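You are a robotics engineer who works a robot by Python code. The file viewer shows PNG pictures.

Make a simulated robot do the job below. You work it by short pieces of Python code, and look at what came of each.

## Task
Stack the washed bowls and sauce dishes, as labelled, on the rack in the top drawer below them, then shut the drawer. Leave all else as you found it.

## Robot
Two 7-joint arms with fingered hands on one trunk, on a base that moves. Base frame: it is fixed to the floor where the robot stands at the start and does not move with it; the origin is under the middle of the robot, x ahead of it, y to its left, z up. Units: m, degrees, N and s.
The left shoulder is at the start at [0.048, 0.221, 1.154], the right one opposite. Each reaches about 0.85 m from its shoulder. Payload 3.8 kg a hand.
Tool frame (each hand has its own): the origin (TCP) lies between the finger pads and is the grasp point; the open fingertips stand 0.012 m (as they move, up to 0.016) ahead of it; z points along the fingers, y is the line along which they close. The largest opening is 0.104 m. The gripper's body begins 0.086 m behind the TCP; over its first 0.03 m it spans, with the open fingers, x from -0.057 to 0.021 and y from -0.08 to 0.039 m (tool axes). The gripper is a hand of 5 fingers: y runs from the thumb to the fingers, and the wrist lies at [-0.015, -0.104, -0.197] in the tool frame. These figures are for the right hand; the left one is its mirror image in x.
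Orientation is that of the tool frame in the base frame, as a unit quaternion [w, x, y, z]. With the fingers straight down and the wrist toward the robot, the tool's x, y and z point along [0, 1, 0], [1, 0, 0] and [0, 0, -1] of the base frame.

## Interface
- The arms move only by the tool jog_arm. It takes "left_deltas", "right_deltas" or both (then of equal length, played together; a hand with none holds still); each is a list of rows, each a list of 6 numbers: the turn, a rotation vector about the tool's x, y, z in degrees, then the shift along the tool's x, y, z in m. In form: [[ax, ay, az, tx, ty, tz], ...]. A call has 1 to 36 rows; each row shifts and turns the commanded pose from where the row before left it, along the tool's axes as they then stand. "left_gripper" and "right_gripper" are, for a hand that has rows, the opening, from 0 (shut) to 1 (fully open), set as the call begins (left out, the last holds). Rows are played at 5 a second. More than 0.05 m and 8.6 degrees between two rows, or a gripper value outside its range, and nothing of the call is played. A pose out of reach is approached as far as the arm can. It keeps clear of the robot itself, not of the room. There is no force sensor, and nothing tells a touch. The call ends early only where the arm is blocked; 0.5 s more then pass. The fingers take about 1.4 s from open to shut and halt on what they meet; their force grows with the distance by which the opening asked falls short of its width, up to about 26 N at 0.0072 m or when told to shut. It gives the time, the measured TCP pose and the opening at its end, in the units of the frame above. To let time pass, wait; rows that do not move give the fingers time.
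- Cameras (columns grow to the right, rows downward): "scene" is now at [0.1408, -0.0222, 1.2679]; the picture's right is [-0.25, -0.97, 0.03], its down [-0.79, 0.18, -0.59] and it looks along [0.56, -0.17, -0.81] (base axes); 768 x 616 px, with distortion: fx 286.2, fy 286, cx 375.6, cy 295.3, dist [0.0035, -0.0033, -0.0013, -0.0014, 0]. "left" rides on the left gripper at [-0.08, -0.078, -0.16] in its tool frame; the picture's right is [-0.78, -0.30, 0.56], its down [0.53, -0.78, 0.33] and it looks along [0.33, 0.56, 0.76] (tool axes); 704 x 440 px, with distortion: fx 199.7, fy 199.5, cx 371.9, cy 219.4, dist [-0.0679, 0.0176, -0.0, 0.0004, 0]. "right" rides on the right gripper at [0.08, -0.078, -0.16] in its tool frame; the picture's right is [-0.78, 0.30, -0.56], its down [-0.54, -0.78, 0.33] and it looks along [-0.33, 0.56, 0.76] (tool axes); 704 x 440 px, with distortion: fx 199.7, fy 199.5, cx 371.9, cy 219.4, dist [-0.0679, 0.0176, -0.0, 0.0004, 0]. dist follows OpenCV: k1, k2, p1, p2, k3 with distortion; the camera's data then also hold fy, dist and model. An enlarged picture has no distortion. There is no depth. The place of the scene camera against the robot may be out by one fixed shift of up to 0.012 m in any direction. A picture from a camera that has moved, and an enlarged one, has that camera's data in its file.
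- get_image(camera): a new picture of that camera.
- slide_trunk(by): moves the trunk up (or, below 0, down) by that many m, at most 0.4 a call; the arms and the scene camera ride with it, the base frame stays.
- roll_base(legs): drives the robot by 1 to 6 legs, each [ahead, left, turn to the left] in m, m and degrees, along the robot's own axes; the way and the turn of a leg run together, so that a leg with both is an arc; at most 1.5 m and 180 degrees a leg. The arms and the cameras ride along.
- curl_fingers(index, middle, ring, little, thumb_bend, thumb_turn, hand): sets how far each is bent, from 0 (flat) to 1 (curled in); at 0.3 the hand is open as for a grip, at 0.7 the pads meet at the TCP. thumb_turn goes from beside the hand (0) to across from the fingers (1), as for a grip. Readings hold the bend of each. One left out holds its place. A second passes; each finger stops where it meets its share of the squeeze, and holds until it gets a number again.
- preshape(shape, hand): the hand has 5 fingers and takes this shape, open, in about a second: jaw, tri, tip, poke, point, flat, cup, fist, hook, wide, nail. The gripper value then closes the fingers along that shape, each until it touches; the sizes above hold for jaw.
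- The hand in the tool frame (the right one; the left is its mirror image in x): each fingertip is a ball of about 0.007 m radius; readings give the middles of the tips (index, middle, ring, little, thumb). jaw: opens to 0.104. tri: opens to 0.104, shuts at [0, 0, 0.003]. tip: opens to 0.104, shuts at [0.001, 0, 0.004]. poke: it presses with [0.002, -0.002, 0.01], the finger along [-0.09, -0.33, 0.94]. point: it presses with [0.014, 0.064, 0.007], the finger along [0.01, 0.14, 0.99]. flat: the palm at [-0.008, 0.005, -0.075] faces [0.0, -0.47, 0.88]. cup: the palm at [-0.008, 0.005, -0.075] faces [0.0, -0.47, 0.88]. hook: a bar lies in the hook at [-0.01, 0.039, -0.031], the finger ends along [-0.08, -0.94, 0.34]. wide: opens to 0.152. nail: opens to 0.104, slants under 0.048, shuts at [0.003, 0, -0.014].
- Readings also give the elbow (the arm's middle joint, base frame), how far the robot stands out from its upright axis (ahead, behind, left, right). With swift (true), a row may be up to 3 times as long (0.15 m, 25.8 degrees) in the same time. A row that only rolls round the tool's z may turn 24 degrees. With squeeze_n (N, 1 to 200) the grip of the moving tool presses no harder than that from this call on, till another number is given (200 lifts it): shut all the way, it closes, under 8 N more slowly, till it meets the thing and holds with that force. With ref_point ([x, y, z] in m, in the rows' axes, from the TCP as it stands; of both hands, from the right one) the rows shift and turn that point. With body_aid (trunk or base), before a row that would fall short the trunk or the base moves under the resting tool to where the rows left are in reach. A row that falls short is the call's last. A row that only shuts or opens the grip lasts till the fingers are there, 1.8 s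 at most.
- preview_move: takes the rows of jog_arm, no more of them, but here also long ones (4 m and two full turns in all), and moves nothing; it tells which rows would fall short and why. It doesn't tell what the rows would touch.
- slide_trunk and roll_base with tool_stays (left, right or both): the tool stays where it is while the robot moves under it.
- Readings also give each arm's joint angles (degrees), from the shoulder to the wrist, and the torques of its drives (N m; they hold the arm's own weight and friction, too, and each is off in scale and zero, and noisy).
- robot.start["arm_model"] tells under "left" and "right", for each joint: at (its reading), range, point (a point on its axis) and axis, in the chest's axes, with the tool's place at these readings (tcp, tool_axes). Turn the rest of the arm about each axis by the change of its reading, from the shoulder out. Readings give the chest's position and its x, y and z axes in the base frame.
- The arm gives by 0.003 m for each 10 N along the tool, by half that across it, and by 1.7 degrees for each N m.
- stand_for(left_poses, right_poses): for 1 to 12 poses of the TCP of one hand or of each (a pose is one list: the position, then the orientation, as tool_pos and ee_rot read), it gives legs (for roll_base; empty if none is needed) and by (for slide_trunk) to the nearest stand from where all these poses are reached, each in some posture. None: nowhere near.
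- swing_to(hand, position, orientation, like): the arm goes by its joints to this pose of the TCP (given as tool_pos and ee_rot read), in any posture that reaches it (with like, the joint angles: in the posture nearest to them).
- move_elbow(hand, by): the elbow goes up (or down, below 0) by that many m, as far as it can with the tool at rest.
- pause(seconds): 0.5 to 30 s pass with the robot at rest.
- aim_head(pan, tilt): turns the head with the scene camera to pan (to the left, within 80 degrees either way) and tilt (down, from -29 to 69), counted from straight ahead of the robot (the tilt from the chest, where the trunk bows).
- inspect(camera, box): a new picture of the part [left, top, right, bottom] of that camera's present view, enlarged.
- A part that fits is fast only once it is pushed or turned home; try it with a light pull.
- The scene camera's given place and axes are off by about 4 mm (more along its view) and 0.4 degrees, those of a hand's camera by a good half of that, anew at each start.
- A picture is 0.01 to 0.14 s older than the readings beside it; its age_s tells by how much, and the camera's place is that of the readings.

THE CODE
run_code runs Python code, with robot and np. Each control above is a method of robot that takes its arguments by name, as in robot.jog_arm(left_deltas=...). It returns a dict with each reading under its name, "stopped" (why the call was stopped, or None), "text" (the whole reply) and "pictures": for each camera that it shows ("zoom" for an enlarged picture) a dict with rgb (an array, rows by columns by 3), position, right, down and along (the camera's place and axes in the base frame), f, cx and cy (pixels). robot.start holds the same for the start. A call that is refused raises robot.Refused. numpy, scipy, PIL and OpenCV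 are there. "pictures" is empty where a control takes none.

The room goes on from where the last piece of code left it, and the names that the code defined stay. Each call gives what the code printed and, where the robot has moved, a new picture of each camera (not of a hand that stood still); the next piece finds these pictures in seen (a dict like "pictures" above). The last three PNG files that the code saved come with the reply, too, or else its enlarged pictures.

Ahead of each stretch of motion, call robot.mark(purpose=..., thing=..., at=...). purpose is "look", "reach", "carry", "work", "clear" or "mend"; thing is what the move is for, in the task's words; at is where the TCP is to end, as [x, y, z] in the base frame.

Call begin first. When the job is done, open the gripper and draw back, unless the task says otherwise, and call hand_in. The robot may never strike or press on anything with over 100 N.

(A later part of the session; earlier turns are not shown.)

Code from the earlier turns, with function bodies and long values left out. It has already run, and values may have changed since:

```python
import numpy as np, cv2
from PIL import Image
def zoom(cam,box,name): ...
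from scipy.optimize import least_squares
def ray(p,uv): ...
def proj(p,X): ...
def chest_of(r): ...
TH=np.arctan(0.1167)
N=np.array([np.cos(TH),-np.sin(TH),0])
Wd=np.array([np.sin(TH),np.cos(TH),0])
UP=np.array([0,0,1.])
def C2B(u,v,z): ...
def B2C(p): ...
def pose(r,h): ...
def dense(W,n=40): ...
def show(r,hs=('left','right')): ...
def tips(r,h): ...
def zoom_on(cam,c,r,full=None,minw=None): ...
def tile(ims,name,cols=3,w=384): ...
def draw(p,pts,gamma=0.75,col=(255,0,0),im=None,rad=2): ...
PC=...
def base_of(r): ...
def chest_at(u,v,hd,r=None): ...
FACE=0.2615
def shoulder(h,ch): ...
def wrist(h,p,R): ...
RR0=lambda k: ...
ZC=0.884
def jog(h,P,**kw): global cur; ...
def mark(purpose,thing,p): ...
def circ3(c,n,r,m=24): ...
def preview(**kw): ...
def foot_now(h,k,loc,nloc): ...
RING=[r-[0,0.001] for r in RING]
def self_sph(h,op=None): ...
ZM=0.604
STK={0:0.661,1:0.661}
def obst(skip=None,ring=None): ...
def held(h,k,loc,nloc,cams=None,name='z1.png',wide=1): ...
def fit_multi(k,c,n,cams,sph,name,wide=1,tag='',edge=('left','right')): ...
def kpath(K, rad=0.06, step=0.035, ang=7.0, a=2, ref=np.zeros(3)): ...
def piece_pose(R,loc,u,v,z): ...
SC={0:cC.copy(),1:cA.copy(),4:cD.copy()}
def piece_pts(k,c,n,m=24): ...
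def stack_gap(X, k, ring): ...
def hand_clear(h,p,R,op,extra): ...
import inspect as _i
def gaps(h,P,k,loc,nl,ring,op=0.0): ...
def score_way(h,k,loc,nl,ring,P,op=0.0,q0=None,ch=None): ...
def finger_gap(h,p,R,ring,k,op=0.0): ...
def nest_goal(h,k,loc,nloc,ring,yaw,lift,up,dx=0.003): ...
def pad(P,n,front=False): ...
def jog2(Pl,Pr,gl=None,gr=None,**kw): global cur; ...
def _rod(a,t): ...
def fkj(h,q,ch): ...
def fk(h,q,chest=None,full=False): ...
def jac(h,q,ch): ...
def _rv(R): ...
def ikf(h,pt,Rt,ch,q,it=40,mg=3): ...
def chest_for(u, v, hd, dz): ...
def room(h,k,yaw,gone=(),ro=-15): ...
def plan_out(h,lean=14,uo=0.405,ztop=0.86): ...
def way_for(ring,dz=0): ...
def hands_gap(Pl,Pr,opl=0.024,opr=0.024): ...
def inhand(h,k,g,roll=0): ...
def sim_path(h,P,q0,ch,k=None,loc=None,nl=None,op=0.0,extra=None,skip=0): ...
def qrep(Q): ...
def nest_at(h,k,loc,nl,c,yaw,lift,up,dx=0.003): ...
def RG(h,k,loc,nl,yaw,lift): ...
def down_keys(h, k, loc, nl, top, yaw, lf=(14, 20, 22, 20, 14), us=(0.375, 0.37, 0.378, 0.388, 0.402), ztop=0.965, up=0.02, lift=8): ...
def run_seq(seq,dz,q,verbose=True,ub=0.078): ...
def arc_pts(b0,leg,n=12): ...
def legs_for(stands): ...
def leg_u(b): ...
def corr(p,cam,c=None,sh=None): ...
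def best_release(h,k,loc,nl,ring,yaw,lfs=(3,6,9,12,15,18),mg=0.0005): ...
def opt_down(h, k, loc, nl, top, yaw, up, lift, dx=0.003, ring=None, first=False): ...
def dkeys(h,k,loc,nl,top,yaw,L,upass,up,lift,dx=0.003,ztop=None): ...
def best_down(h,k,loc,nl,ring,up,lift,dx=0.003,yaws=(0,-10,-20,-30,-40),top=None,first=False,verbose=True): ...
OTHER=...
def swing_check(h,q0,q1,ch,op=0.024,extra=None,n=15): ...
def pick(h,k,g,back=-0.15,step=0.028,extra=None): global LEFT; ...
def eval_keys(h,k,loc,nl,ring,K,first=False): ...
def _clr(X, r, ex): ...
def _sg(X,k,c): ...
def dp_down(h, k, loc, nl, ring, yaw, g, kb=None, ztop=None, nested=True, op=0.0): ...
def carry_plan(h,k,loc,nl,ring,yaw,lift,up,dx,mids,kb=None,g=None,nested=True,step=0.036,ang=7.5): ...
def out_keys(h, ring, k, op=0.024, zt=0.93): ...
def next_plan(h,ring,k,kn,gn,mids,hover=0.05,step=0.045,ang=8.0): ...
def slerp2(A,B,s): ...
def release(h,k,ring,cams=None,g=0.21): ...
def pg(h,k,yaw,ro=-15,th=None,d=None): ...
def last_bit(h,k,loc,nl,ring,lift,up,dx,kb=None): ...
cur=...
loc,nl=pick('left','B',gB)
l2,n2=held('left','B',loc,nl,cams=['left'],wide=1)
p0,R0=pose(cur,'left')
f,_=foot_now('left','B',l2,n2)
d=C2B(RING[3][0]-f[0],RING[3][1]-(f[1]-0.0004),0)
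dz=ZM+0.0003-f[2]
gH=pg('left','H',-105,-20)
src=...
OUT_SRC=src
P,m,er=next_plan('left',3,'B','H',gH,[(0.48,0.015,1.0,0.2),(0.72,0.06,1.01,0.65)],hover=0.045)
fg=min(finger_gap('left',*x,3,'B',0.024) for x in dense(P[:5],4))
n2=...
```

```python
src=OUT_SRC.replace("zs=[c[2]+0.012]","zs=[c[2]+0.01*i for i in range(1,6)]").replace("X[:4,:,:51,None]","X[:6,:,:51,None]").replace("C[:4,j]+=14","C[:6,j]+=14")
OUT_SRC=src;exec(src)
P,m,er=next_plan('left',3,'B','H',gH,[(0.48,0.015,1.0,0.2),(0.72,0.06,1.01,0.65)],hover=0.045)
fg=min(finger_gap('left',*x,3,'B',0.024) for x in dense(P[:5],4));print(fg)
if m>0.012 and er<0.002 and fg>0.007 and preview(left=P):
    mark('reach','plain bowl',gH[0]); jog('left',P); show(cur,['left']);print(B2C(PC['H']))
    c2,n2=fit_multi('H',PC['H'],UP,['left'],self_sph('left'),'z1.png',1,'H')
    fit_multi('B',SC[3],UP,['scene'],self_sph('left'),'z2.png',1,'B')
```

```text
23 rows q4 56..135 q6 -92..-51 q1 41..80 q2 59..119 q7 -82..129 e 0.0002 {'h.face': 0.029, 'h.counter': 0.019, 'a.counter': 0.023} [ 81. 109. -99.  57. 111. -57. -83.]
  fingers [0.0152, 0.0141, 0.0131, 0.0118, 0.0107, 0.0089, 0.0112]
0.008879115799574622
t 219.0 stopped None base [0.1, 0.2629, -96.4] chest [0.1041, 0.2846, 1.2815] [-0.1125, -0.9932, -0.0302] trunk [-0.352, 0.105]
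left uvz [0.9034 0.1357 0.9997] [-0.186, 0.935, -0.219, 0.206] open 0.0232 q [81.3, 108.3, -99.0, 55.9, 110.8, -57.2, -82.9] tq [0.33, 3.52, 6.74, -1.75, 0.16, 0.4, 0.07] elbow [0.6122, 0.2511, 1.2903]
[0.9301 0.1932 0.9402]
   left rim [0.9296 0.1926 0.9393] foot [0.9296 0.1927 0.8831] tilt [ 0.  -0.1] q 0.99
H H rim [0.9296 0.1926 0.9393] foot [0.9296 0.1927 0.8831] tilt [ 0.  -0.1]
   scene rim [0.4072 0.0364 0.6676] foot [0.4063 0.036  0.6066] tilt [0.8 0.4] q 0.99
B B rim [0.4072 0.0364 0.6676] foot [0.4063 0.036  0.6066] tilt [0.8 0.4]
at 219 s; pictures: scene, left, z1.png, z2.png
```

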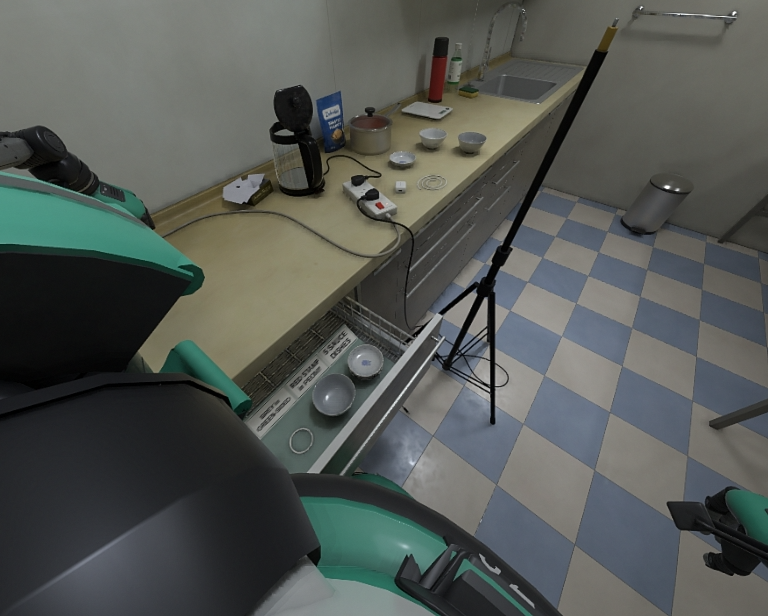

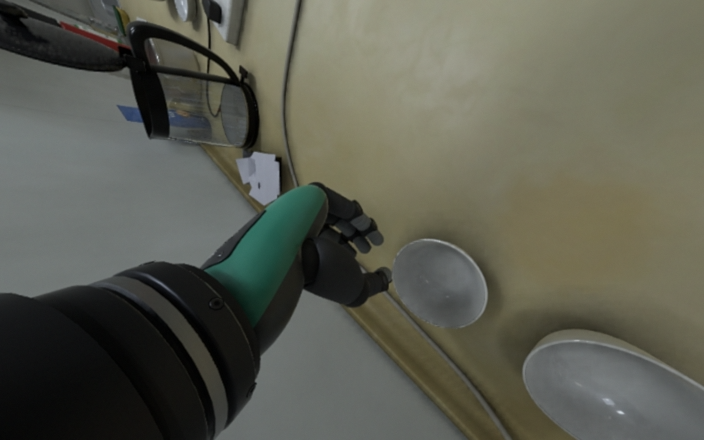

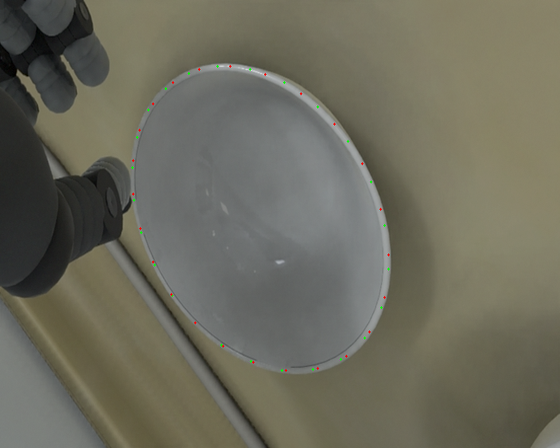

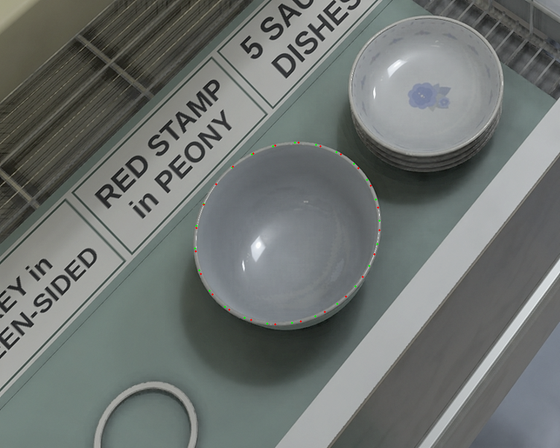

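```python
SC[3]=C2B(0.4085,0.0366,0.6655)
for k,vb,opts in(('I',0.535,((-105,-15),(-105,-20),(-125,-15))),('J',0.535,((-105,-30),(-120,-27),(-120,-30),(-135,-27),(-135,-30))),('L',0.66,((-60,-15),(-90,-15))),('K',0.66,((-105,-28),(-120,-27),(-135,-25)))):
    ch2=chest_at(0.072,vb,-90)
    for y,ro in opts:
        g=pg('left',k,y,ro);print(k,y,ro,room('left',k,y,{'I':'H','J':'HI','L':'HIJ','K':'HIJL'}[k],ro),np.linalg.norm(wrist('left',*g)-shoulder('left',ch2)).round(3))
PC['H']=C2B(0.9297,0.1927,0.9399)
gH=pg('left','H',-105,-20)
loc,nl=pick('left','H',gH)
```

```text
I -105 -15 (0.125, 'J') 0.615
I -105 -20 (0.125, 'J') 0.599
I -125 -15 (0.124, 'J') 0.602
J -105 -30 (0.08, 'wall') 0.615
J -120 -27 (0.101, 'wall') 0.621
J -120 -30 (0.102, 'wall') 0.615
J -135 -27 (0.101, 'L') 0.626
J -135 -30 (0.093, 'L') 0.621
L -60 -15 (0.026, 'K') 0.572
L -90 -15 (0.064, 'K') 0.547
K -105 -28 (0.089, 'wall') 0.611
K -120 -27 (0.111, 'wall') 0.614
K -135 -25 (0.118, 'wall') 0.624
7 q4 44..56 q6 -57..-48 q1 81..87 q2 100..108 q7 -94..-83 {'h.counter': 0.022}
open 0.0232 dz [-0.0236 -0.0171 -0.0099  0.005  -0.0042] r [0.0643 0.0675 0.0762 0.0876 0.0327]
err [-0.0001 -0.0005  0.0008]
open 0.0 dz [-0.0174 -0.0128 -0.0039  0.0112 -0.0097] r [0.054  0.0563 0.0609 0.0736 0.0451]
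   left rim [0.9164 0.1939 0.9719] foot [0.9219 0.1925 0.916 ] tilt [-5.6  1.4] q 0.96
held H rim [0.9164 0.1939 0.9719] foot [0.9219 0.1925 0.916 ] tilt [-5.6  1.4]
   loc [-0.0102 -0.0497  0.0114] change [-0.0069  0.0006 -0.0014] 5.8
at 223 s; pictures: scene, left, z2.png
```

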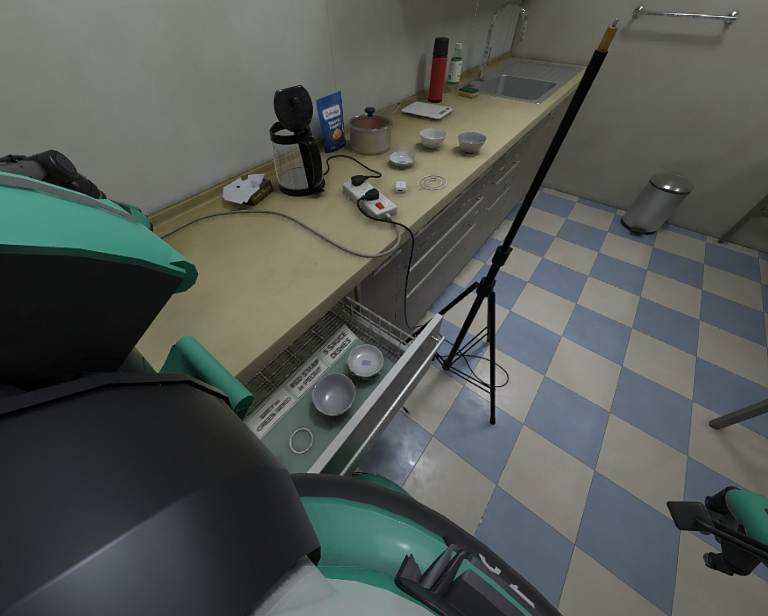

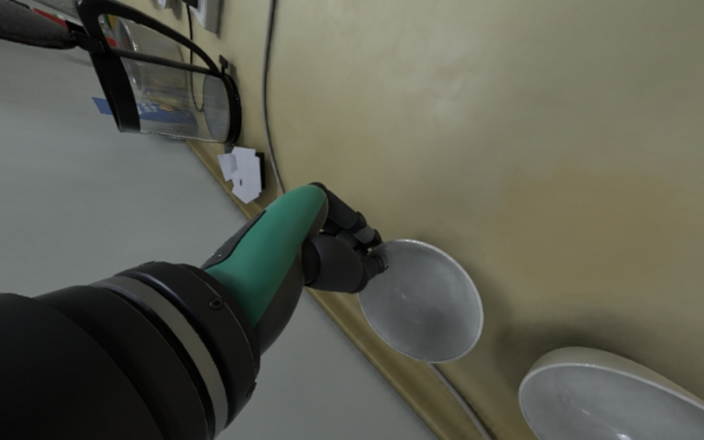

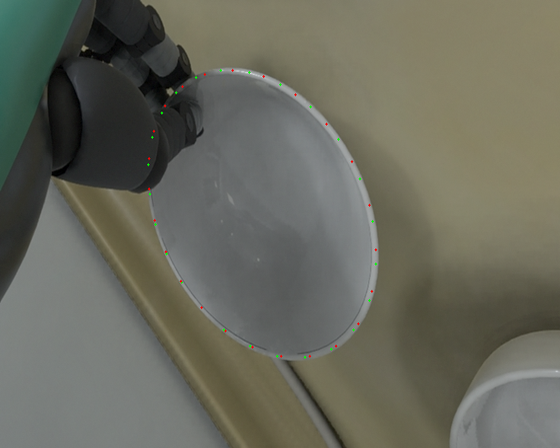

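```python
def carry_part(h,k,loc,nl,mids,step=0.04,ang=7.5,extra=None):
    Km=[piece_pose(RG(h,k,loc,nl,y,l),loc,u,v,z) for u,v,z,y,l in mids]
    P=kpath([pose(cur,h)]+Km,ref=loc,step=step,ang=ang,a=3,rad=0.06)
    Q,b,er=sim_path(h,P,cur[h+'_joint angles'],chest_of(cur),k,loc,nl,extra={**obst(),**OTHER})
    print(len(P)-1,'rows',qrep(Q),'e %.4f'%er,{a:x for a,x in b.items() if x<0.03},Q[-1].round())
    return P,min(b.values()),er
P,m,er=carry_part('left','H',loc,nl,[(0.78,0.11,0.985,-75,4),(0.56,0.045,0.985,-35,6)])
if m>0.012 and er<0.002 and preview(left=P):
    mark('carry','plain bowl',SC[1]+N*0.05+UP*0.015); jog('left',P)
    L,pts=legs_for([(0.077,0.525,-90)]);print(L,max(leg_u(b) for b in pts))
    cur=robot.roll_base(legs=L); show(cur,['left']);b=base_of(cur);print(B2C(np.r_[b[:2],0]),b[2]+np.degrees(TH))
    l2,n2=held('left','H',loc,nl,cams=['left'],wide=2)
    print(B2C(SC[1]));fit_multi('A',SC[1],UP,['scene'],self_sph('left'),'z2.png',1,'A')
```

```text
12 rows q4 51..118 q6 -70..-49 q1 65..83 q2 105..113 q7 -87..57 e 0.0002 {} [ 65. 110. -84. 119.  66. -71.  57.]
[[-0.25226214156410015, 0.008711958439314322, -0.2563092518603014]] 0.21700000000000003
t 228.6 stopped stopped in leg 1: the robot was blocked; the commanded pose is now the measured one base [0.1171, 0.3826, -96.6] chest [0.1218, 0.3987, 1.2818] [-0.1149, -0.993, -0.0289] trunk [-0.353, 0.104]
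left uvz [0.6075 0.1307 0.9813] [-0.201, 0.925, 0.317, 0.062] open 0.0 q [69.5, 109.7, -87.3, 118.8, 64.7, -71.9, 57.0] tq [3.84, 4.85, 7.54, -0.13, -0.47, -0.04, 0.03] elbow [0.626, 0.3685, 1.3073]
[0.072  0.3936 0.    ] -89.94369074813969
   left rim [0.5687 0.1633 0.9847] foot [0.5713 0.1567 0.9289] tilt [-2.6  6.8] q 0.95
held H rim [0.5687 0.1633 0.9847] foot [0.5713 0.1567 0.9289] tilt [-2.6  6.8]
   loc [-0.006  -0.0489  0.0125] change [0.0042 0.0008 0.0012] 4.5
[0.4085 0.2937 0.6605]
   scene rim [0.4141 0.2926 0.6608] foot [0.4144 0.2917 0.6046] tilt [-0.3  0.9] q 0.82
A A rim [0.4141 0.2926 0.6608] foot [0.4144 0.2917 0.6046] tilt [-0.3  0.9]
at 229 s; pictures: scene, right, left, z1.png, z2.png
```

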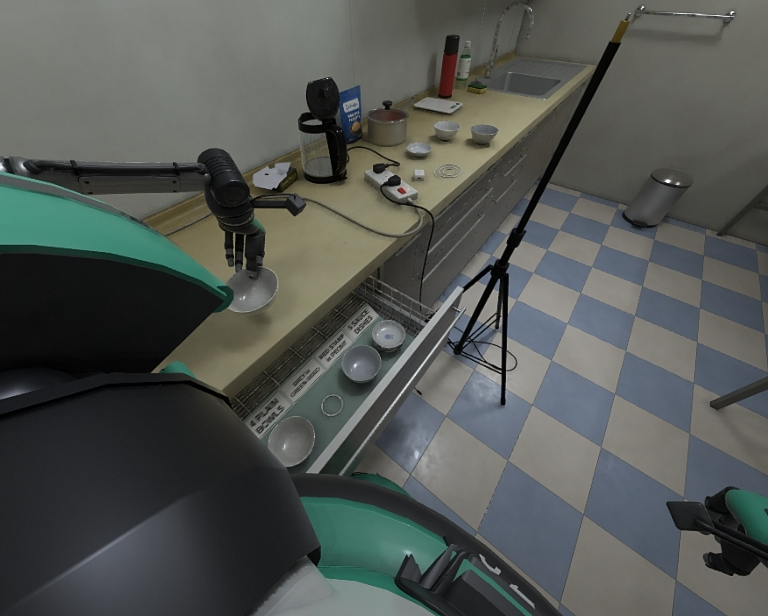

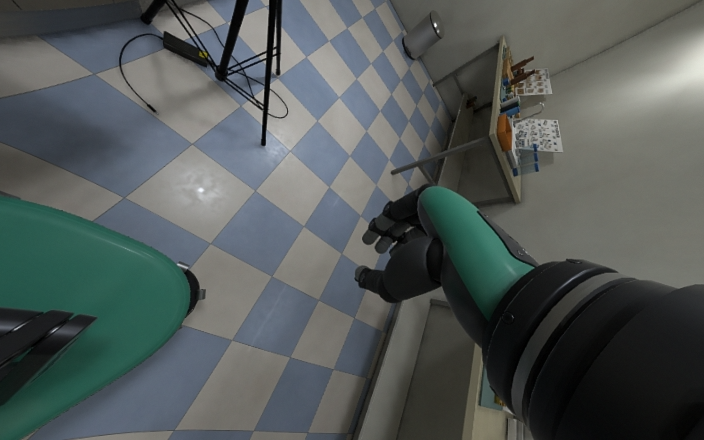

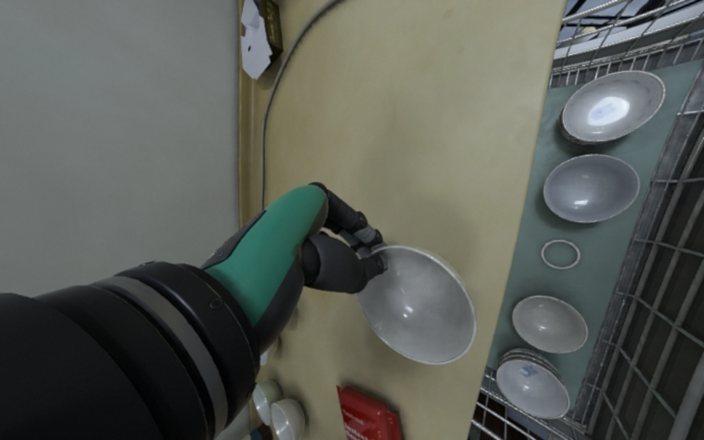

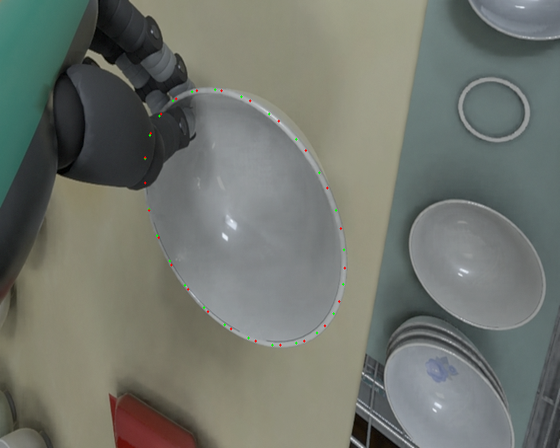

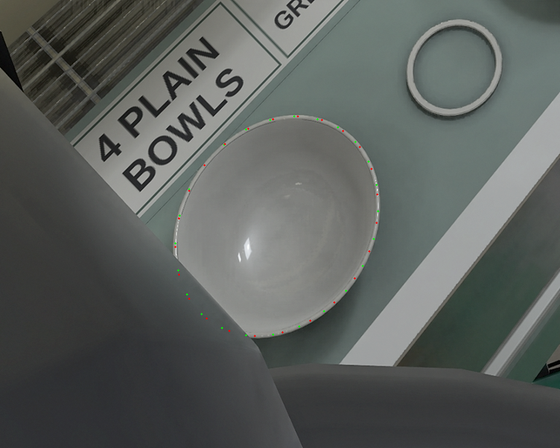

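```python
print(cur['text'][-700:])
for k,r in(('E',4),('B',3),('A',1),('N',0)):
    print(k,'was',B2C(SC[r]))
    try: fit_multi(k,SC[r]+N*0.005,UP,['left','scene'] if r else ['left'],self_sph('left'),'z2.png',2,k)
    except Exception as e: print(e)
zoom('scene',[270,380,470,540],'a.png');zoom('right',[0,180,260,342],'b.png');zoom('left',[520,200,704,315],'c.png');
```

```text
right_fingertips: [[0.0059, 0.0181, 0.0046], [-0.0109, 0.0167, 0.0042], [-0.0279, 0.0188, -0.0004], [-0.0422, 0.0203, -0.0118], [-0.0001, -0.0195, 0.003]]
right_joint angles: [29.5, 77.5, -61.6, 134.7, 23.8, -72.1, 63.0]
right_joint torques: [6.52, 7.09, 6.93, 3.11, -0.7, -0.03, 0.04]
right_elbow: [-0.3835, 0.3661, 1.2091]
trunk travel left (down, up): [-0.353, 0.104]
robot x, y, heading: [0.1171, 0.3826, -96.6]
stands out: [0.4, 0.37, 0.598, 0.571]
chest position: [0.1218, 0.3987, 1.2818]
chest axes: [[-0.1149, -0.993, -0.0289], [0.9934, -0.1149, 0.0], [-0.0033, -0.0287, 0.9996]]
head pan, tilt: [38.0, 48.0]
stopped in leg 1: the robot was blocked; the commanded pose is now the measured one
E was [ 0.4073 -0.0927  0.6564]
   left rim [ 0.4129 -0.0911  0.6591] foot [ 0.4124 -0.0907  0.6319] tilt [ 1.  -0.8] q 0.87
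   scene rim [ 0.4118 -0.093   0.6567] foot [ 0.4118 -0.0929  0.6295] tilt [ 0.1 -0.2] q 1.0
E E rim [ 0.4123 -0.092   0.6579] foot [ 0.4121 -0.0918  0.6307] tilt [ 0.6 -0.5]
B was [0.4085 0.0366 0.6655]
   left rim [0.4136 0.0367 0.6669] foot [0.4122 0.036  0.6059] tilt [1.3 0.7] q 1.0
   scene rim [0.4123 0.0359 0.6658] foot [0.4119 0.0357 0.6047] tilt [0.4 0.2] q 0.99
B B rim [0.4129 0.0363 0.6663] foot [0.412  0.0359 0.6053] tilt [0.8 0.4]
A was [0.4085 0.2937 0.6605]
   left rim [0.4161 0.2915 0.6637] foot [0.4157 0.2915 0.6075] tilt [ 0.4 -0. ] q 1.0
   scene rim [0.414  0.2927 0.6612] foot [0.4141 0.2918 0.605 ] tilt [-0.1  0.9] q 0.82
A A rim [0.4151 0.2921 0.6624] foot [0.4149 0.2917 0.6063] tilt [0.2 0.4]
N was [0.411  0.4208 0.6875]
   left rim [0.4186 0.4178 0.6903] foot [0.4205 0.4169 0.6341] tilt [-1.9  0.9] q 0.87
N N rim [0.4186 0.4178 0.6903] foot [0.4205 0.4169 0.6341] tilt [-1.9  0.9]
at 229 s; pictures: a.png, b.png, c.png
```

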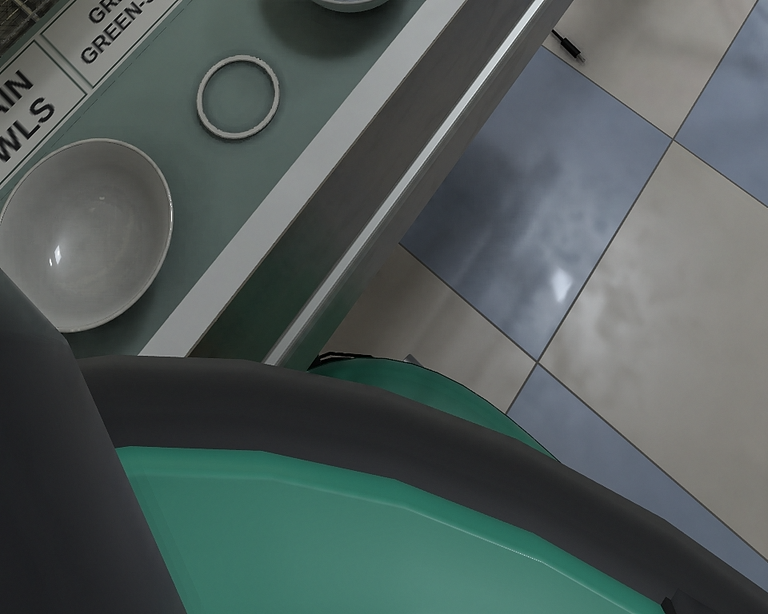

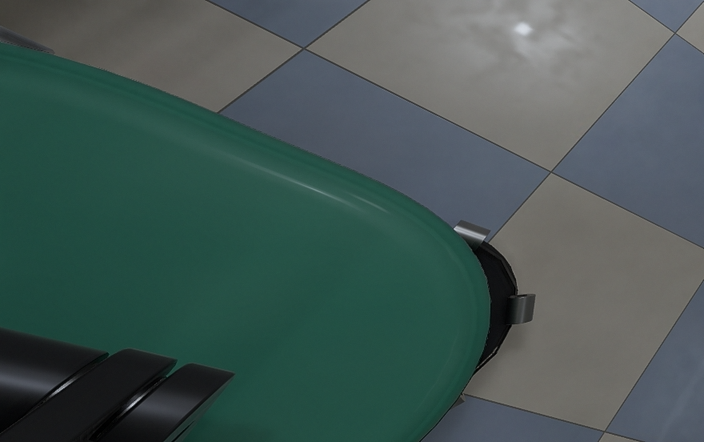

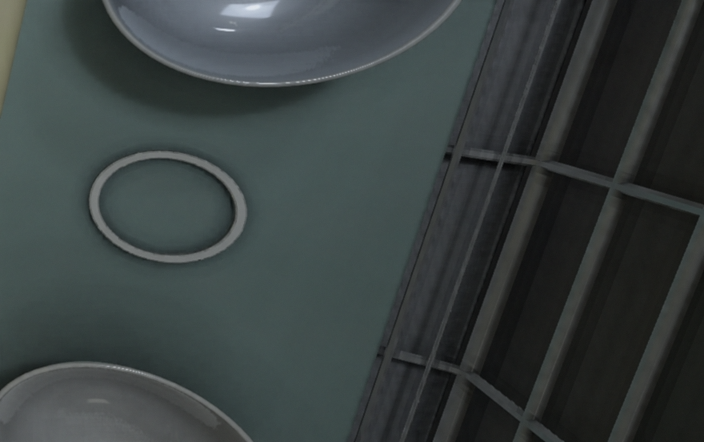

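```python
DU=0.0048
FACE+=DU
RING=[np.array(r)+[DU,0] for r in RING]
for r in SC: SC[r]=SC[r]+N*DU
def world_boxes():
    return {'face':([FACE,-0.226,0.575],[FACE+0.0195,0.556,0.837]),'bar':([FACE-0.026,-0.2,0.792],[FACE-0.018,0.53,0.808]),
      'counter':([0.496,-3,0.84],[1.12,1.05,ZC]),'railR':([FACE,-0.194,0.59],[0.75,-0.186,0.738]),'railL':([FACE,0.517,0.59],[0.75,0.525,0.738]),
      'railF':([FACE,-0.19,0.59],[FACE+0.0345,0.525,0.738])}
loc,nl=l2,n2
for k,vb,gone in(('I',0.525,'H'),('J',0.50,'HI'),('J',0.525,'HI'),('K',0.66,'HIJL'),('K',0.68,'HIJL')):
    ch2=chest_at(0.058,vb,-90);out=[]
    for th in(26,31):
      for y in(-100,-115,-130):
        for ro in range(-15,-50,-1):
            g=pg('left',k,y,ro,th=th,d=0.016)
            if np.linalg.norm(wrist('left',*g)-shoulder('left',ch2))<0.611: out.append((th,y,ro));break
    print(k,vb,out)
L,pts=legs_for([(0.057,0.525,-90)]);print(L)
mark('mend','plain bowl',SC[1]+N*0.05+UP*0.015)
cur=robot.roll_base(legs=L); show(cur,['left']);b=base_of(cur);print(B2C(np.r_[b[:2],0]),b[2]+np.degrees(TH))
l2,n2=held('left','H',loc,nl,cams=['left'],wide=2)
print(B2C(SC[1]));fit_multi('A',SC[1],UP,['left','scene'],self_sph('left'),'z2.png',1,'A')
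```

```text
I 0.525 [(26, -100, -20), (26, -115, -17), (26, -130, -15), (31, -100, -21), (31, -115, -16), (31, -130, -15)]
J 0.5 [(26, -100, -38), (26, -115, -40), (31, -100, -37), (31, -115, -35), (31, -130, -41)]
J 0.525 [(26, -100, -38), (26, -115, -39), (31, -100, -37), (31, -115, -35), (31, -130, -38)]
K 0.66 [(26, -100, -34), (26, -115, -36), (31, -100, -33), (31, -115, -31), (31, -130, -34)]
K 0.68 [(26, -100, -34), (26, -115, -35), (31, -100, -33), (31, -115, -30), (31, -130, -32)]
[[-0.13141286805330193, -0.014897641698436862, -0.05630925186031277]]
t 230.3 stopped None base [0.1194, 0.5106, -96.6] chest [0.1237, 0.5321, 1.281] [-0.1166, -0.9928, -0.028] trunk [-0.353, 0.104]
left uvz [0.5923 0.2626 0.9796] [-0.201, 0.925, 0.317, 0.06] open 0.0 q [69.5, 109.7, -87.3, 118.8, 64.7, -72.0, 57.0] tq [3.86, 4.83, 7.52, -0.12, -0.51, 0.0, 0.06] elbow [0.6283, 0.5002, 1.3097]
[0.0594 0.521  0.    ] -89.94369074813969
   left rim [0.553  0.2957 0.9849] foot [0.5558 0.2891 0.9292] tilt [-2.9  6.8] q 0.89
held H rim [0.553  0.2957 0.9849] foot [0.5558 0.2891 0.9292] tilt [-2.9  6.8]
   loc [-0.0055 -0.0501  0.0111] change [ 0.0005 -0.0012 -0.0014] 0.5
[0.4133 0.2937 0.6605]
   left rim [0.4149 0.2942 0.6632] foot [0.4145 0.2938 0.607 ] tilt [0.4 0.4] q 1.0
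   scene rim [0.4147 0.2927 0.6594] foot [0.4152 0.2923 0.6032] tilt [-0.5  0.3] q 1.0
A A rim [0.4148 0.2934 0.6613] foot [0.4148 0.2931 0.6051] tilt [-0.   0.4]
at 230 s; pictures: scene, right, left, z1.png, z2.png
```

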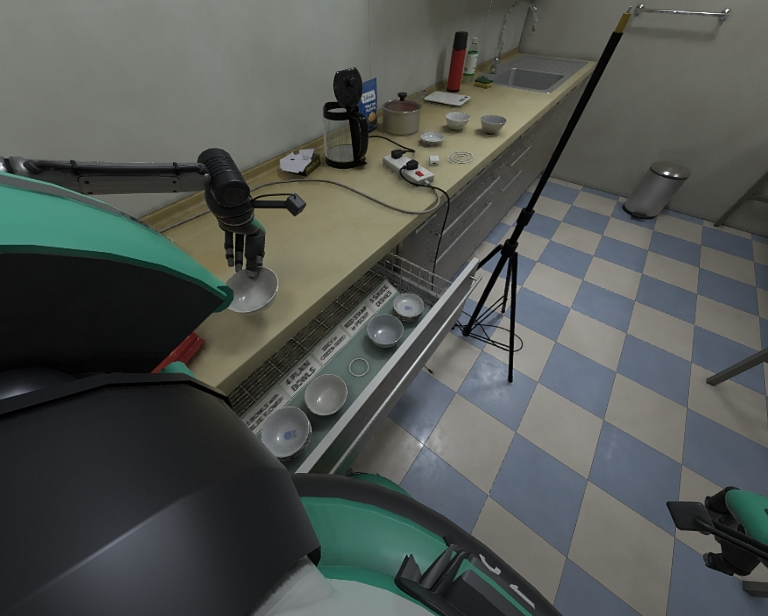

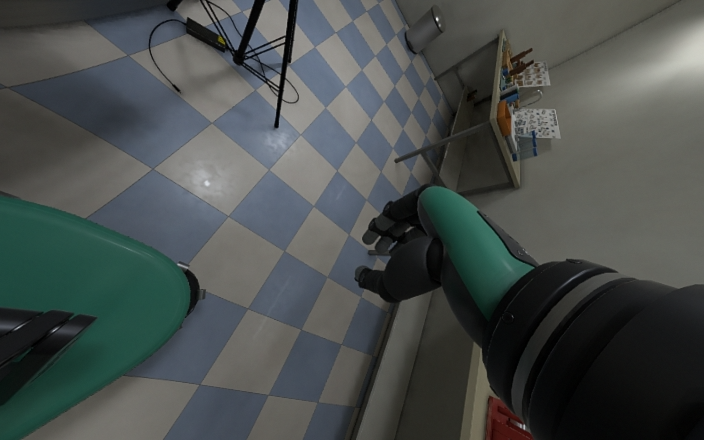

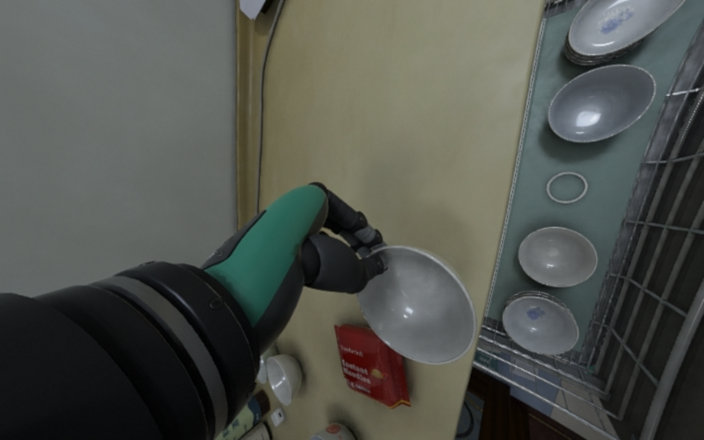

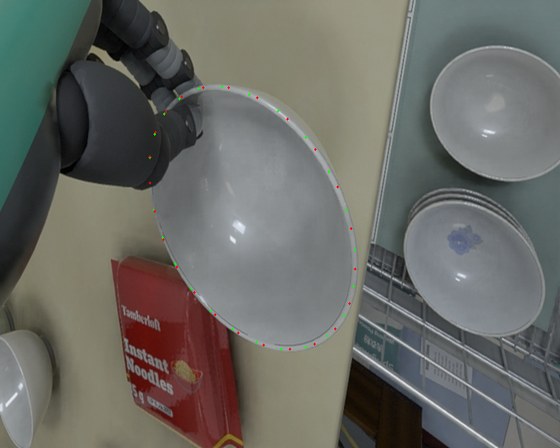

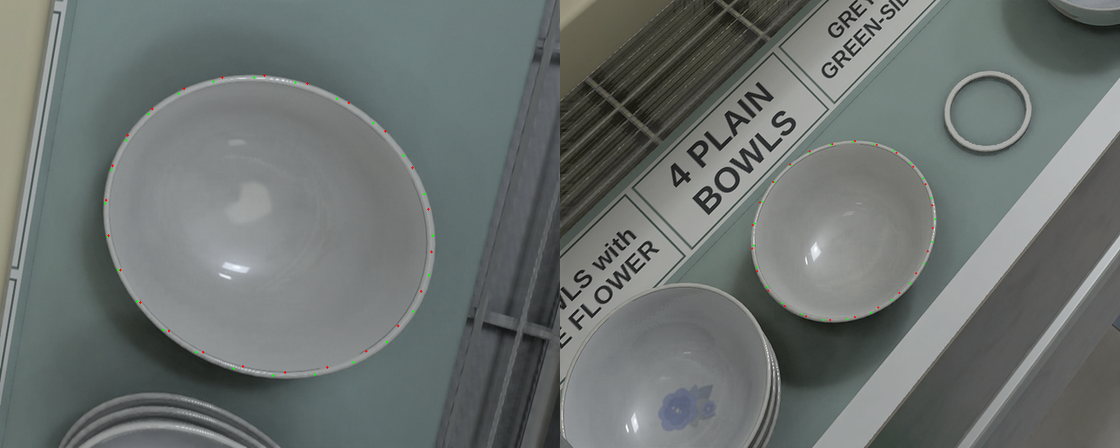

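```python
SC[1]=C2B(0.4143,0.2934,0.6605)
loc=(loc+l2)/2;nl=(nl+n2)/np.linalg.norm(nl+n2)
best_release('left','H',loc,nl,1,-25,lfs=(4,6,8,10))
res={}
for yaw in(-15,-25,-35):
    res[yaw]=carry_plan('left','H',loc,nl,1,yaw,7.5,0.0195,0.003,[(0.43,0.28,0.985,yaw,8)])
```

```text
lift 4 up,dx,gap,fgap (0.022, 0.006, 0.0015, 0.0013)
lift 6 up,dx,gap,fgap (0.0195, 0.007, 0.0005, 0.0012)
lift 8 up,dx,gap,fgap (0.018, 0.007, 0.0007, 0.0013)
lift 10 up,dx,gap,fgap (0.0165, 0.007, 0.0009, 0.0013)
17 rows q4 89..135 q6 -100..-61 q1 45..69 q2 61..109 q7 57..136 e 0.0001 {'h.face': 0.024, 'h.counter': 0.012, 'p.railF': 0.028, 'p.s1': 0.016} [  45.   63. -103.   89.   47.  -61.  117.]
  gaps [0.0168, 0.0069, 0.0063, 0.0046, 0.0035] 0.0007
16 rows q4 89..136 q6 -99..-60 q1 45..69 q2 62..109 q7 57..128 e 0.0002 {'h.face': 0.021, 'h.counter': 0.015, 'p.railF': 0.027, 'p.s1': 0.016} [  45.   62. -103.   90.   42.  -60.  111.]
  gaps [0.0329, 0.0114, 0.0059, 0.0055, 0.0035] 0.0005
16 rows q4 90..136 q6 -92..-59 q1 45..69 q2 61..109 q7 57..115 e 0.0001 {'h.face': 0.018, 'h.counter': 0.016, 'p.railF': 0.024, 'p.s1': 0.016} [  45.   62. -104.   91.   37.  -60.  105.]
  gaps [0.0343, 0.0152, 0.0067, 0.0064, 0.0035] 0.0007
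at 230 s; pictures: none, as the robot has not moved
```

```python
P,g,m,er=carry_plan('left','H',loc,nl,1,-28,7.5,0.021,0.0035,[(0.43,0.28,0.985,-28,8)])
if m>0.012 and er<0.002 and preview(left=P):
    mark('carry','plain bowl',g[0]); jog('left',P); show(cur,['left']);print(B2C(pose(cur,'left')[0]-g[0]).round(4))
    l2,n2=held('left','H',loc,nl,wide=1)
    p,R=pose(cur,'left');print(stack_gap(piece_pts('H',p+R@l2,R@n2),'H',1))
```

```text
16 rows q4 90..136 q6 -95..-60 q1 45..69 q2 62..109 q7 57..123 e 0.0002 {'h.face': 0.02, 'h.counter': 0.015, 'p.railF': 0.025, 'p.s1': 0.016} [  45.   62. -103.   90.   41.  -60.  109.]
  gaps [0.0327, 0.012, 0.0059, 0.0067, 0.0046] 0.0021
t 234.0 stopped None base [0.1171, 0.5079, -96.7] chest [0.1222, 0.5303, 1.281] [-0.1166, -0.9927, -0.0302] trunk [-0.353, 0.104]
left uvz [0.4597 0.268  0.6776] [-0.216, 0.882, 0.414, 0.069] open 0.0 q [44.6, 62.3, -102.1, 90.0, 41.0, -60.2, 108.3] tq [8.03, 5.97, 4.21, 1.07, -0.1, -0.44, -0.03] elbow [0.5669, 0.331, 1.1584]
[ 0.0005 -0.0015 -0.0005]
   left rim [0.4145 0.2899 0.6799] foot [0.4218 0.2864 0.6242] tilt [-7.4  3.6] q 0.86
   scene rim [0.4141 0.2908 0.6799] foot [0.4218 0.2863 0.6244] tilt [-7.9  4.6] q 0.76
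held H rim [0.4143 0.2904 0.6799] foot [0.4218 0.2864 0.6243] tilt [-7.6  4.1]
   loc [-0.0076 -0.0486  0.0124] change [-0.0019  0.0009  0.0006] 1.5
0.0015423263308984205
at 234 s; pictures: scene, left, z1.png
```

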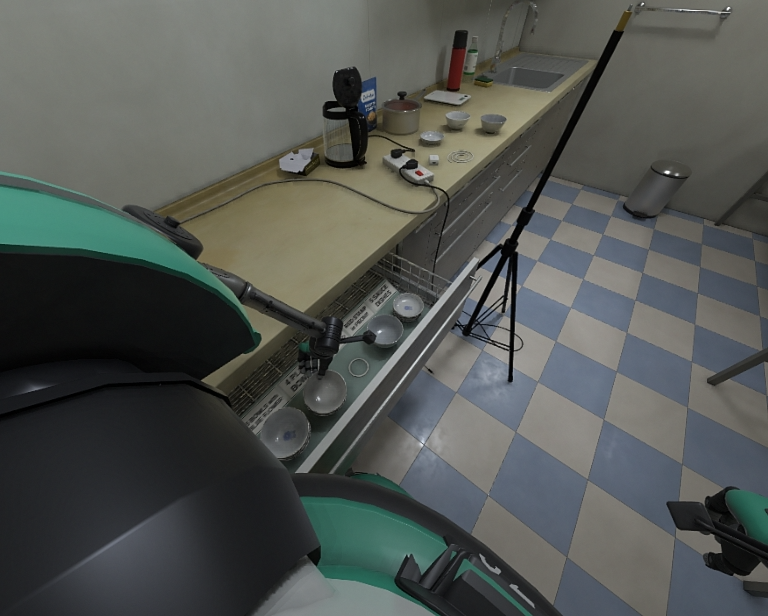

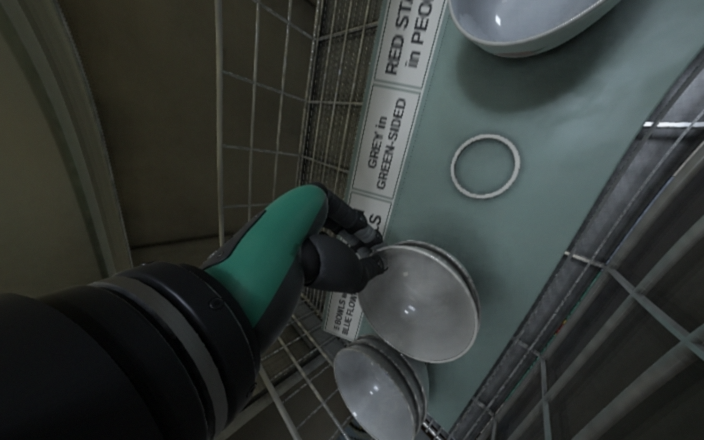

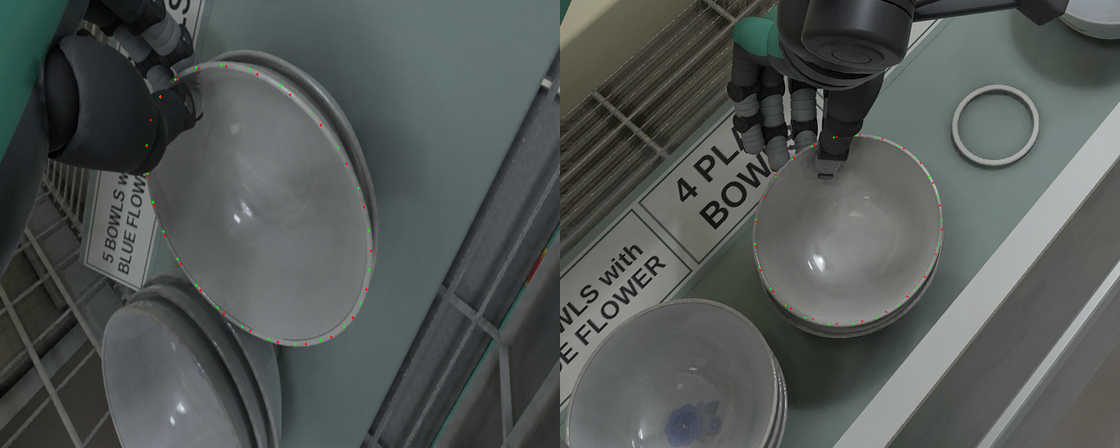

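```python
SC[1]=SC[1]+UP*0.0135;STK[1]=0.675
c2,n2=release('left','H',1)
gI=pg('left','I',-110,-20)
print(room('left','I',-110,'',-20),np.linalg.norm(wrist('left',*gI)-shoulder('left',chest_of(cur))).round(3))
P,m,er=next_plan('left',1,'H','I',gI,[(0.48,0.26,1.0,0.2),(0.72,0.27,1.01,0.65)],hover=0.045)
fg=min(finger_gap('left',*x,1,'H',0.024) for x in dense(P[:5],4));print(fg)
```

```text
open 0.0218
   left rim [0.4138 0.2865 0.6787] foot [0.4228 0.2827 0.6234] tilt [-9.3  3.8] q 0.71
   scene rim [0.4144 0.2928 0.681 ] foot [0.4276 0.2889 0.6265] tilt [-13.6   4. ] q 0.68
H H rim [0.4141 0.2897 0.6798] foot [0.4252 0.2858 0.6249] tilt [-11.5   3.9]
(0.125, 'J') 0.604
21 rows q4 53..134 q6 -92..-54 q1 44..77 q2 62..114 q7 -81..115 e 0.0001 {'h.face': 0.019, 'h.counter': 0.017} [ 77. 100. -94.  53. 109. -58. -81.]
  fingers [0.0072, 0.0069, 0.0071, 0.0062, 0.0088, 0.0153, 0.0269]
0.006214679920800186
at 236 s; pictures: scene, left, z1.png
```

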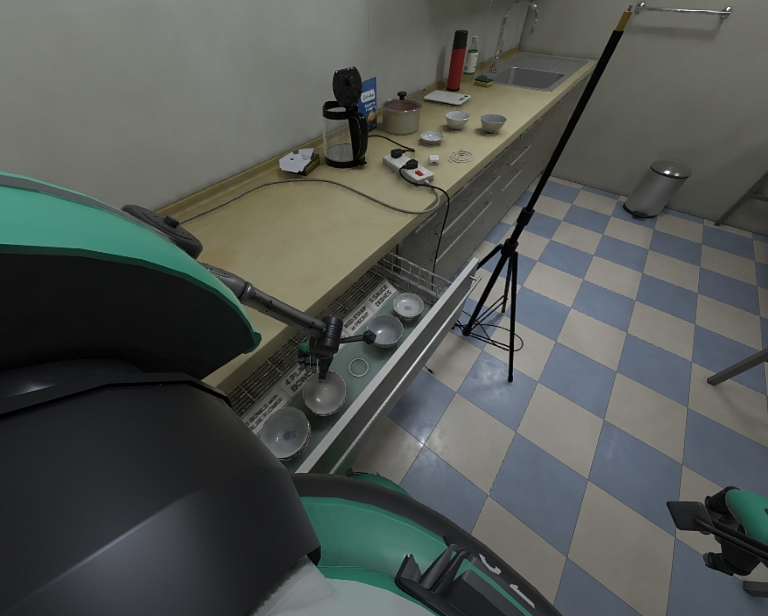

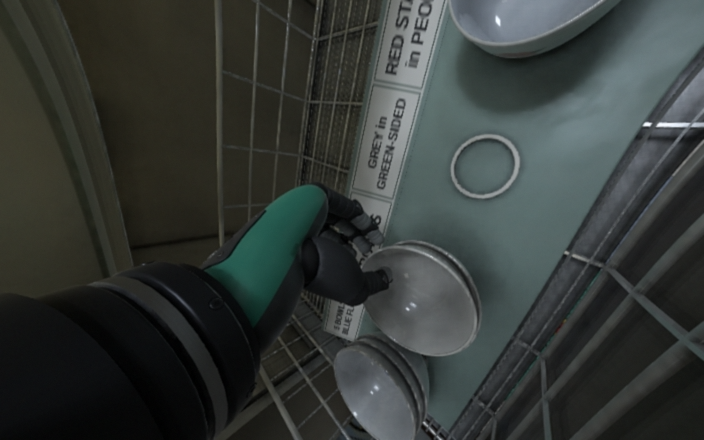

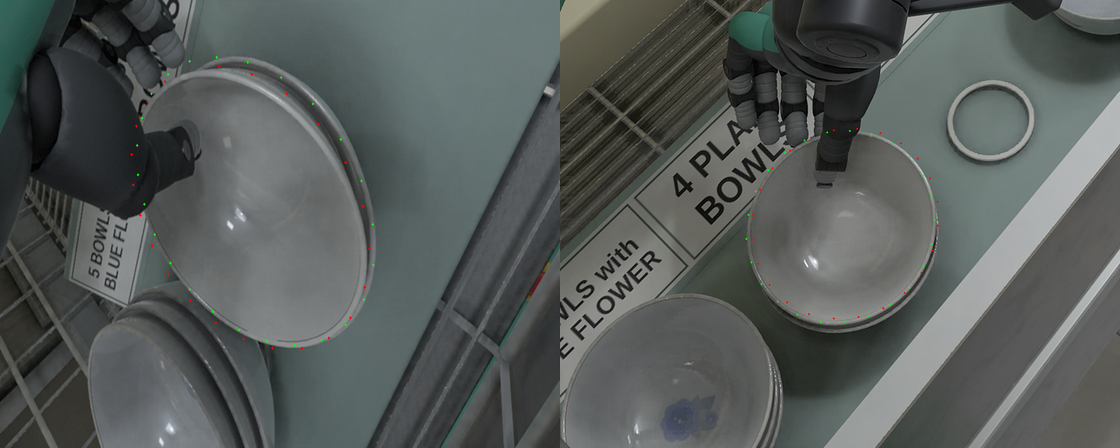

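```python
def nrm(tu,tv): n=UP+np.tan(np.radians(tu))*N+np.tan(np.radians(tv))*Wd;return n/np.linalg.norm(n)
for tu,tv in((-6,4),(-10,6)):
    n0=nrm(tu,tv);c0=C2B(0.4143,0.2934,0.675)+(n0-UP)*0.01
    fit_multi('H',c0,n0,['left','scene'],self_sph('left'),'z1.png',0,'H')
ims=[zoom_on('left',SC[1],0.055)['rgb'],np.array(Image.fromarray(zoom_on('scene',SC[1],0.055)['rgb']).resize((553,442)))]
Image.fromarray((255*(np.concatenate(ims,1)/255.)**0.7).astype(np.uint8)).save('a.png')
```

```text
left rim [0.413  0.2914 0.6748] foot [0.4239 0.287  0.6198] tilt [-11.2   4.5] q 0.74
   scene rim [0.408  0.2955 0.6877] foot [0.4244 0.2758 0.6377] tilt [-17.   20.5] q 0.56
H H rim [0.413  0.2914 0.6748] foot [0.4239 0.287  0.6198] tilt [-11.2   4.5]
   left rim [0.4129 0.2913 0.6744] foot [0.424  0.2874 0.6194] tilt [-11.4   4. ] q 0.67
   scene rim [0.4077 0.2957 0.6885] foot [0.4237 0.2762 0.6383] tilt [-16.5  20.3] q 0.55
H H rim [0.4129 0.2913 0.6744] foot [0.424  0.2874 0.6194] tilt [-11.4   4. ]
at 236 s; pictures: z1.png, a.png
```

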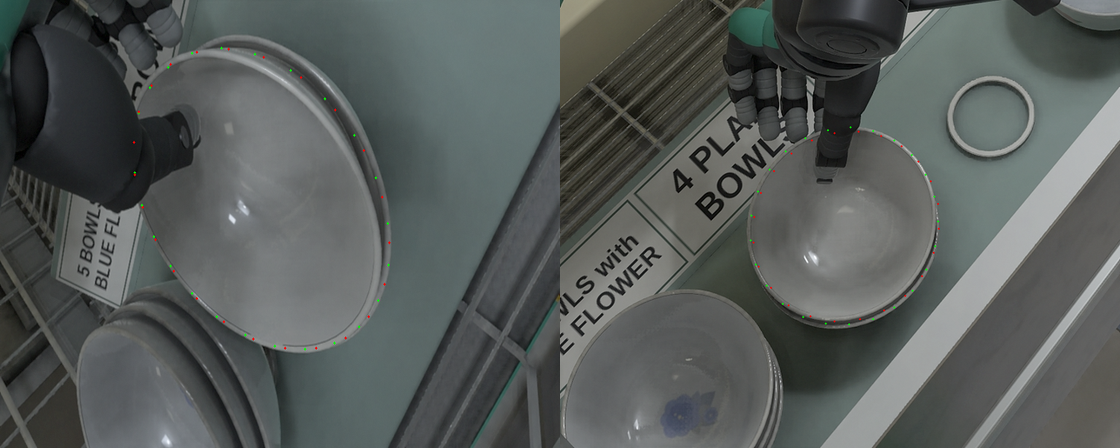

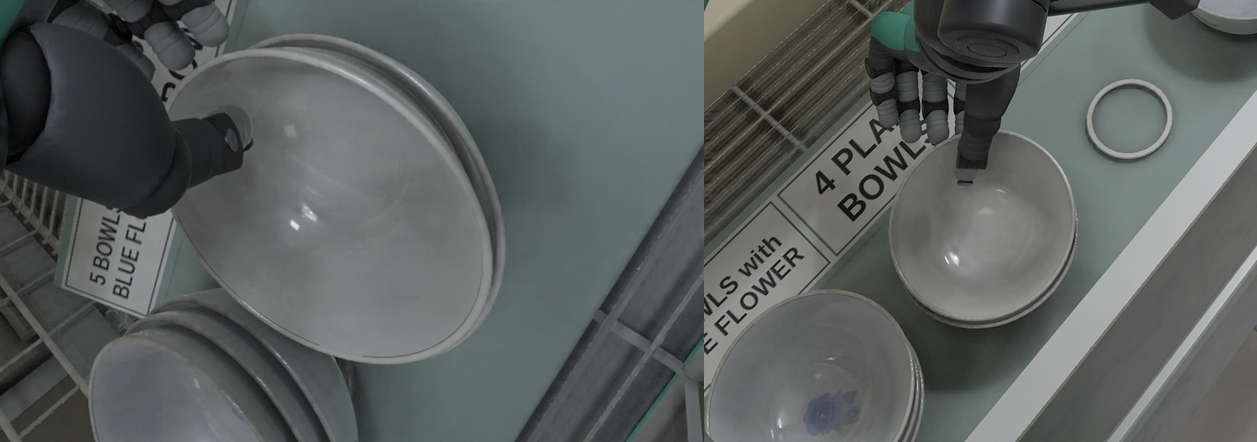

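```python
pL=corr(zoom_on('left',SC[1],0.055),'left');pS=corr(zoom_on('scene',SC[1],0.055),'scene')
def fit_pts(obs,c0,r,n0=UP):
    def f(x):
        n=nrm(x[3],x[4]);X=circ3(x[:3],n,r,360);out=[]
        for p,pts in obs:
            uv=proj(p,X);d=np.linalg.norm(np.array(pts,float)[:,None]-uv[None],axis=2).min(1);out.append(d*np.linalg.norm(x[:3]-p['position'])/p['f']*1000)
        return np.concatenate(out)
    s=least_squares(f,np.r_[c0,0.1,0.1],x_scale=[1e-3]*3+[1,1],diff_step=1e-3);return s.x[:3],nrm(*s.x[3:]),np.sqrt((s.fun**2).mean())
a=[(200,62),(260,53),(330,72),(400,115),(455,180),(485,250),(483,300),(450,345),(390,360),(320,345),(250,305),(200,255)]
b=(np.array([(1000,132),(1045,150),(1070,190),(1074,230),(1058,275),(1020,308),(975,320),(930,305),(897,268),(890,225),(903,180),(935,147)])-[704,0])*768/553
from scipy.optimize import minimize
def fit_pts(obs,c0,r):
    def f(x):
        n=nrm(x[3],x[4]);c=c0+x[:3]*1e-3;out=[]
        for p,pts in obs:
            V=ray(p,pts);o=np.array(p['position']);t=((c-o)@n)/(V@n);X=o+V*t[:,None];out.append((np.linalg.norm(X-c,axis=1)-r)*1000)
        return np.concatenate(out)
    s=least_squares(f,np.zeros(5));return c0+s.x[:3]*1e-3,nrm(*s.x[3:]),np.sqrt((s.fun**2).mean())
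for obs in([(pL,a)],[(pS,b)],[(pL,a),(pS,b)]):
    c,n,e=fit_pts(obs,SC[1],RR0('H'));print(B2C(c).round(4),np.degrees(np.arcsin(B2C(n)[:2])).round(1),round(e,2))
tile([draw(pL,circ3(c,n,RR0('H')),rad=1),draw(pS,circ3(c,n,RR0('H')),rad=1)],'a.png',cols=2,w=700)
T=tips(cur,'left');print([B2C(t).round(4) for t in T],'height over H rim',((T-c)@n).round(4),'r',np.linalg.norm((T-c)-np.outer((T-c)@n,n),axis=1).round(4))
```

```text
[0.4154 0.2908 0.6805] [-8.3 10.5] 0.13
[0.4136 0.2925 0.6795] [-12.8   2.8] 0.34
[0.415  0.2925 0.6778] [-8.9  9.4] 0.7
[array([0.471 , 0.2559, 0.6692]), array([0.4807, 0.2689, 0.6728]), array([0.4906, 0.2812, 0.6818]), array([0.5009, 0.2853, 0.6965]), array([0.4442, 0.2775, 0.6823])] height over H rim [-0.023  -0.0189 -0.0097  0.0037 -0.0026] r [0.0634 0.0674 0.0759 0.0881 0.0331]
at 236 s; pictures: a.png
```

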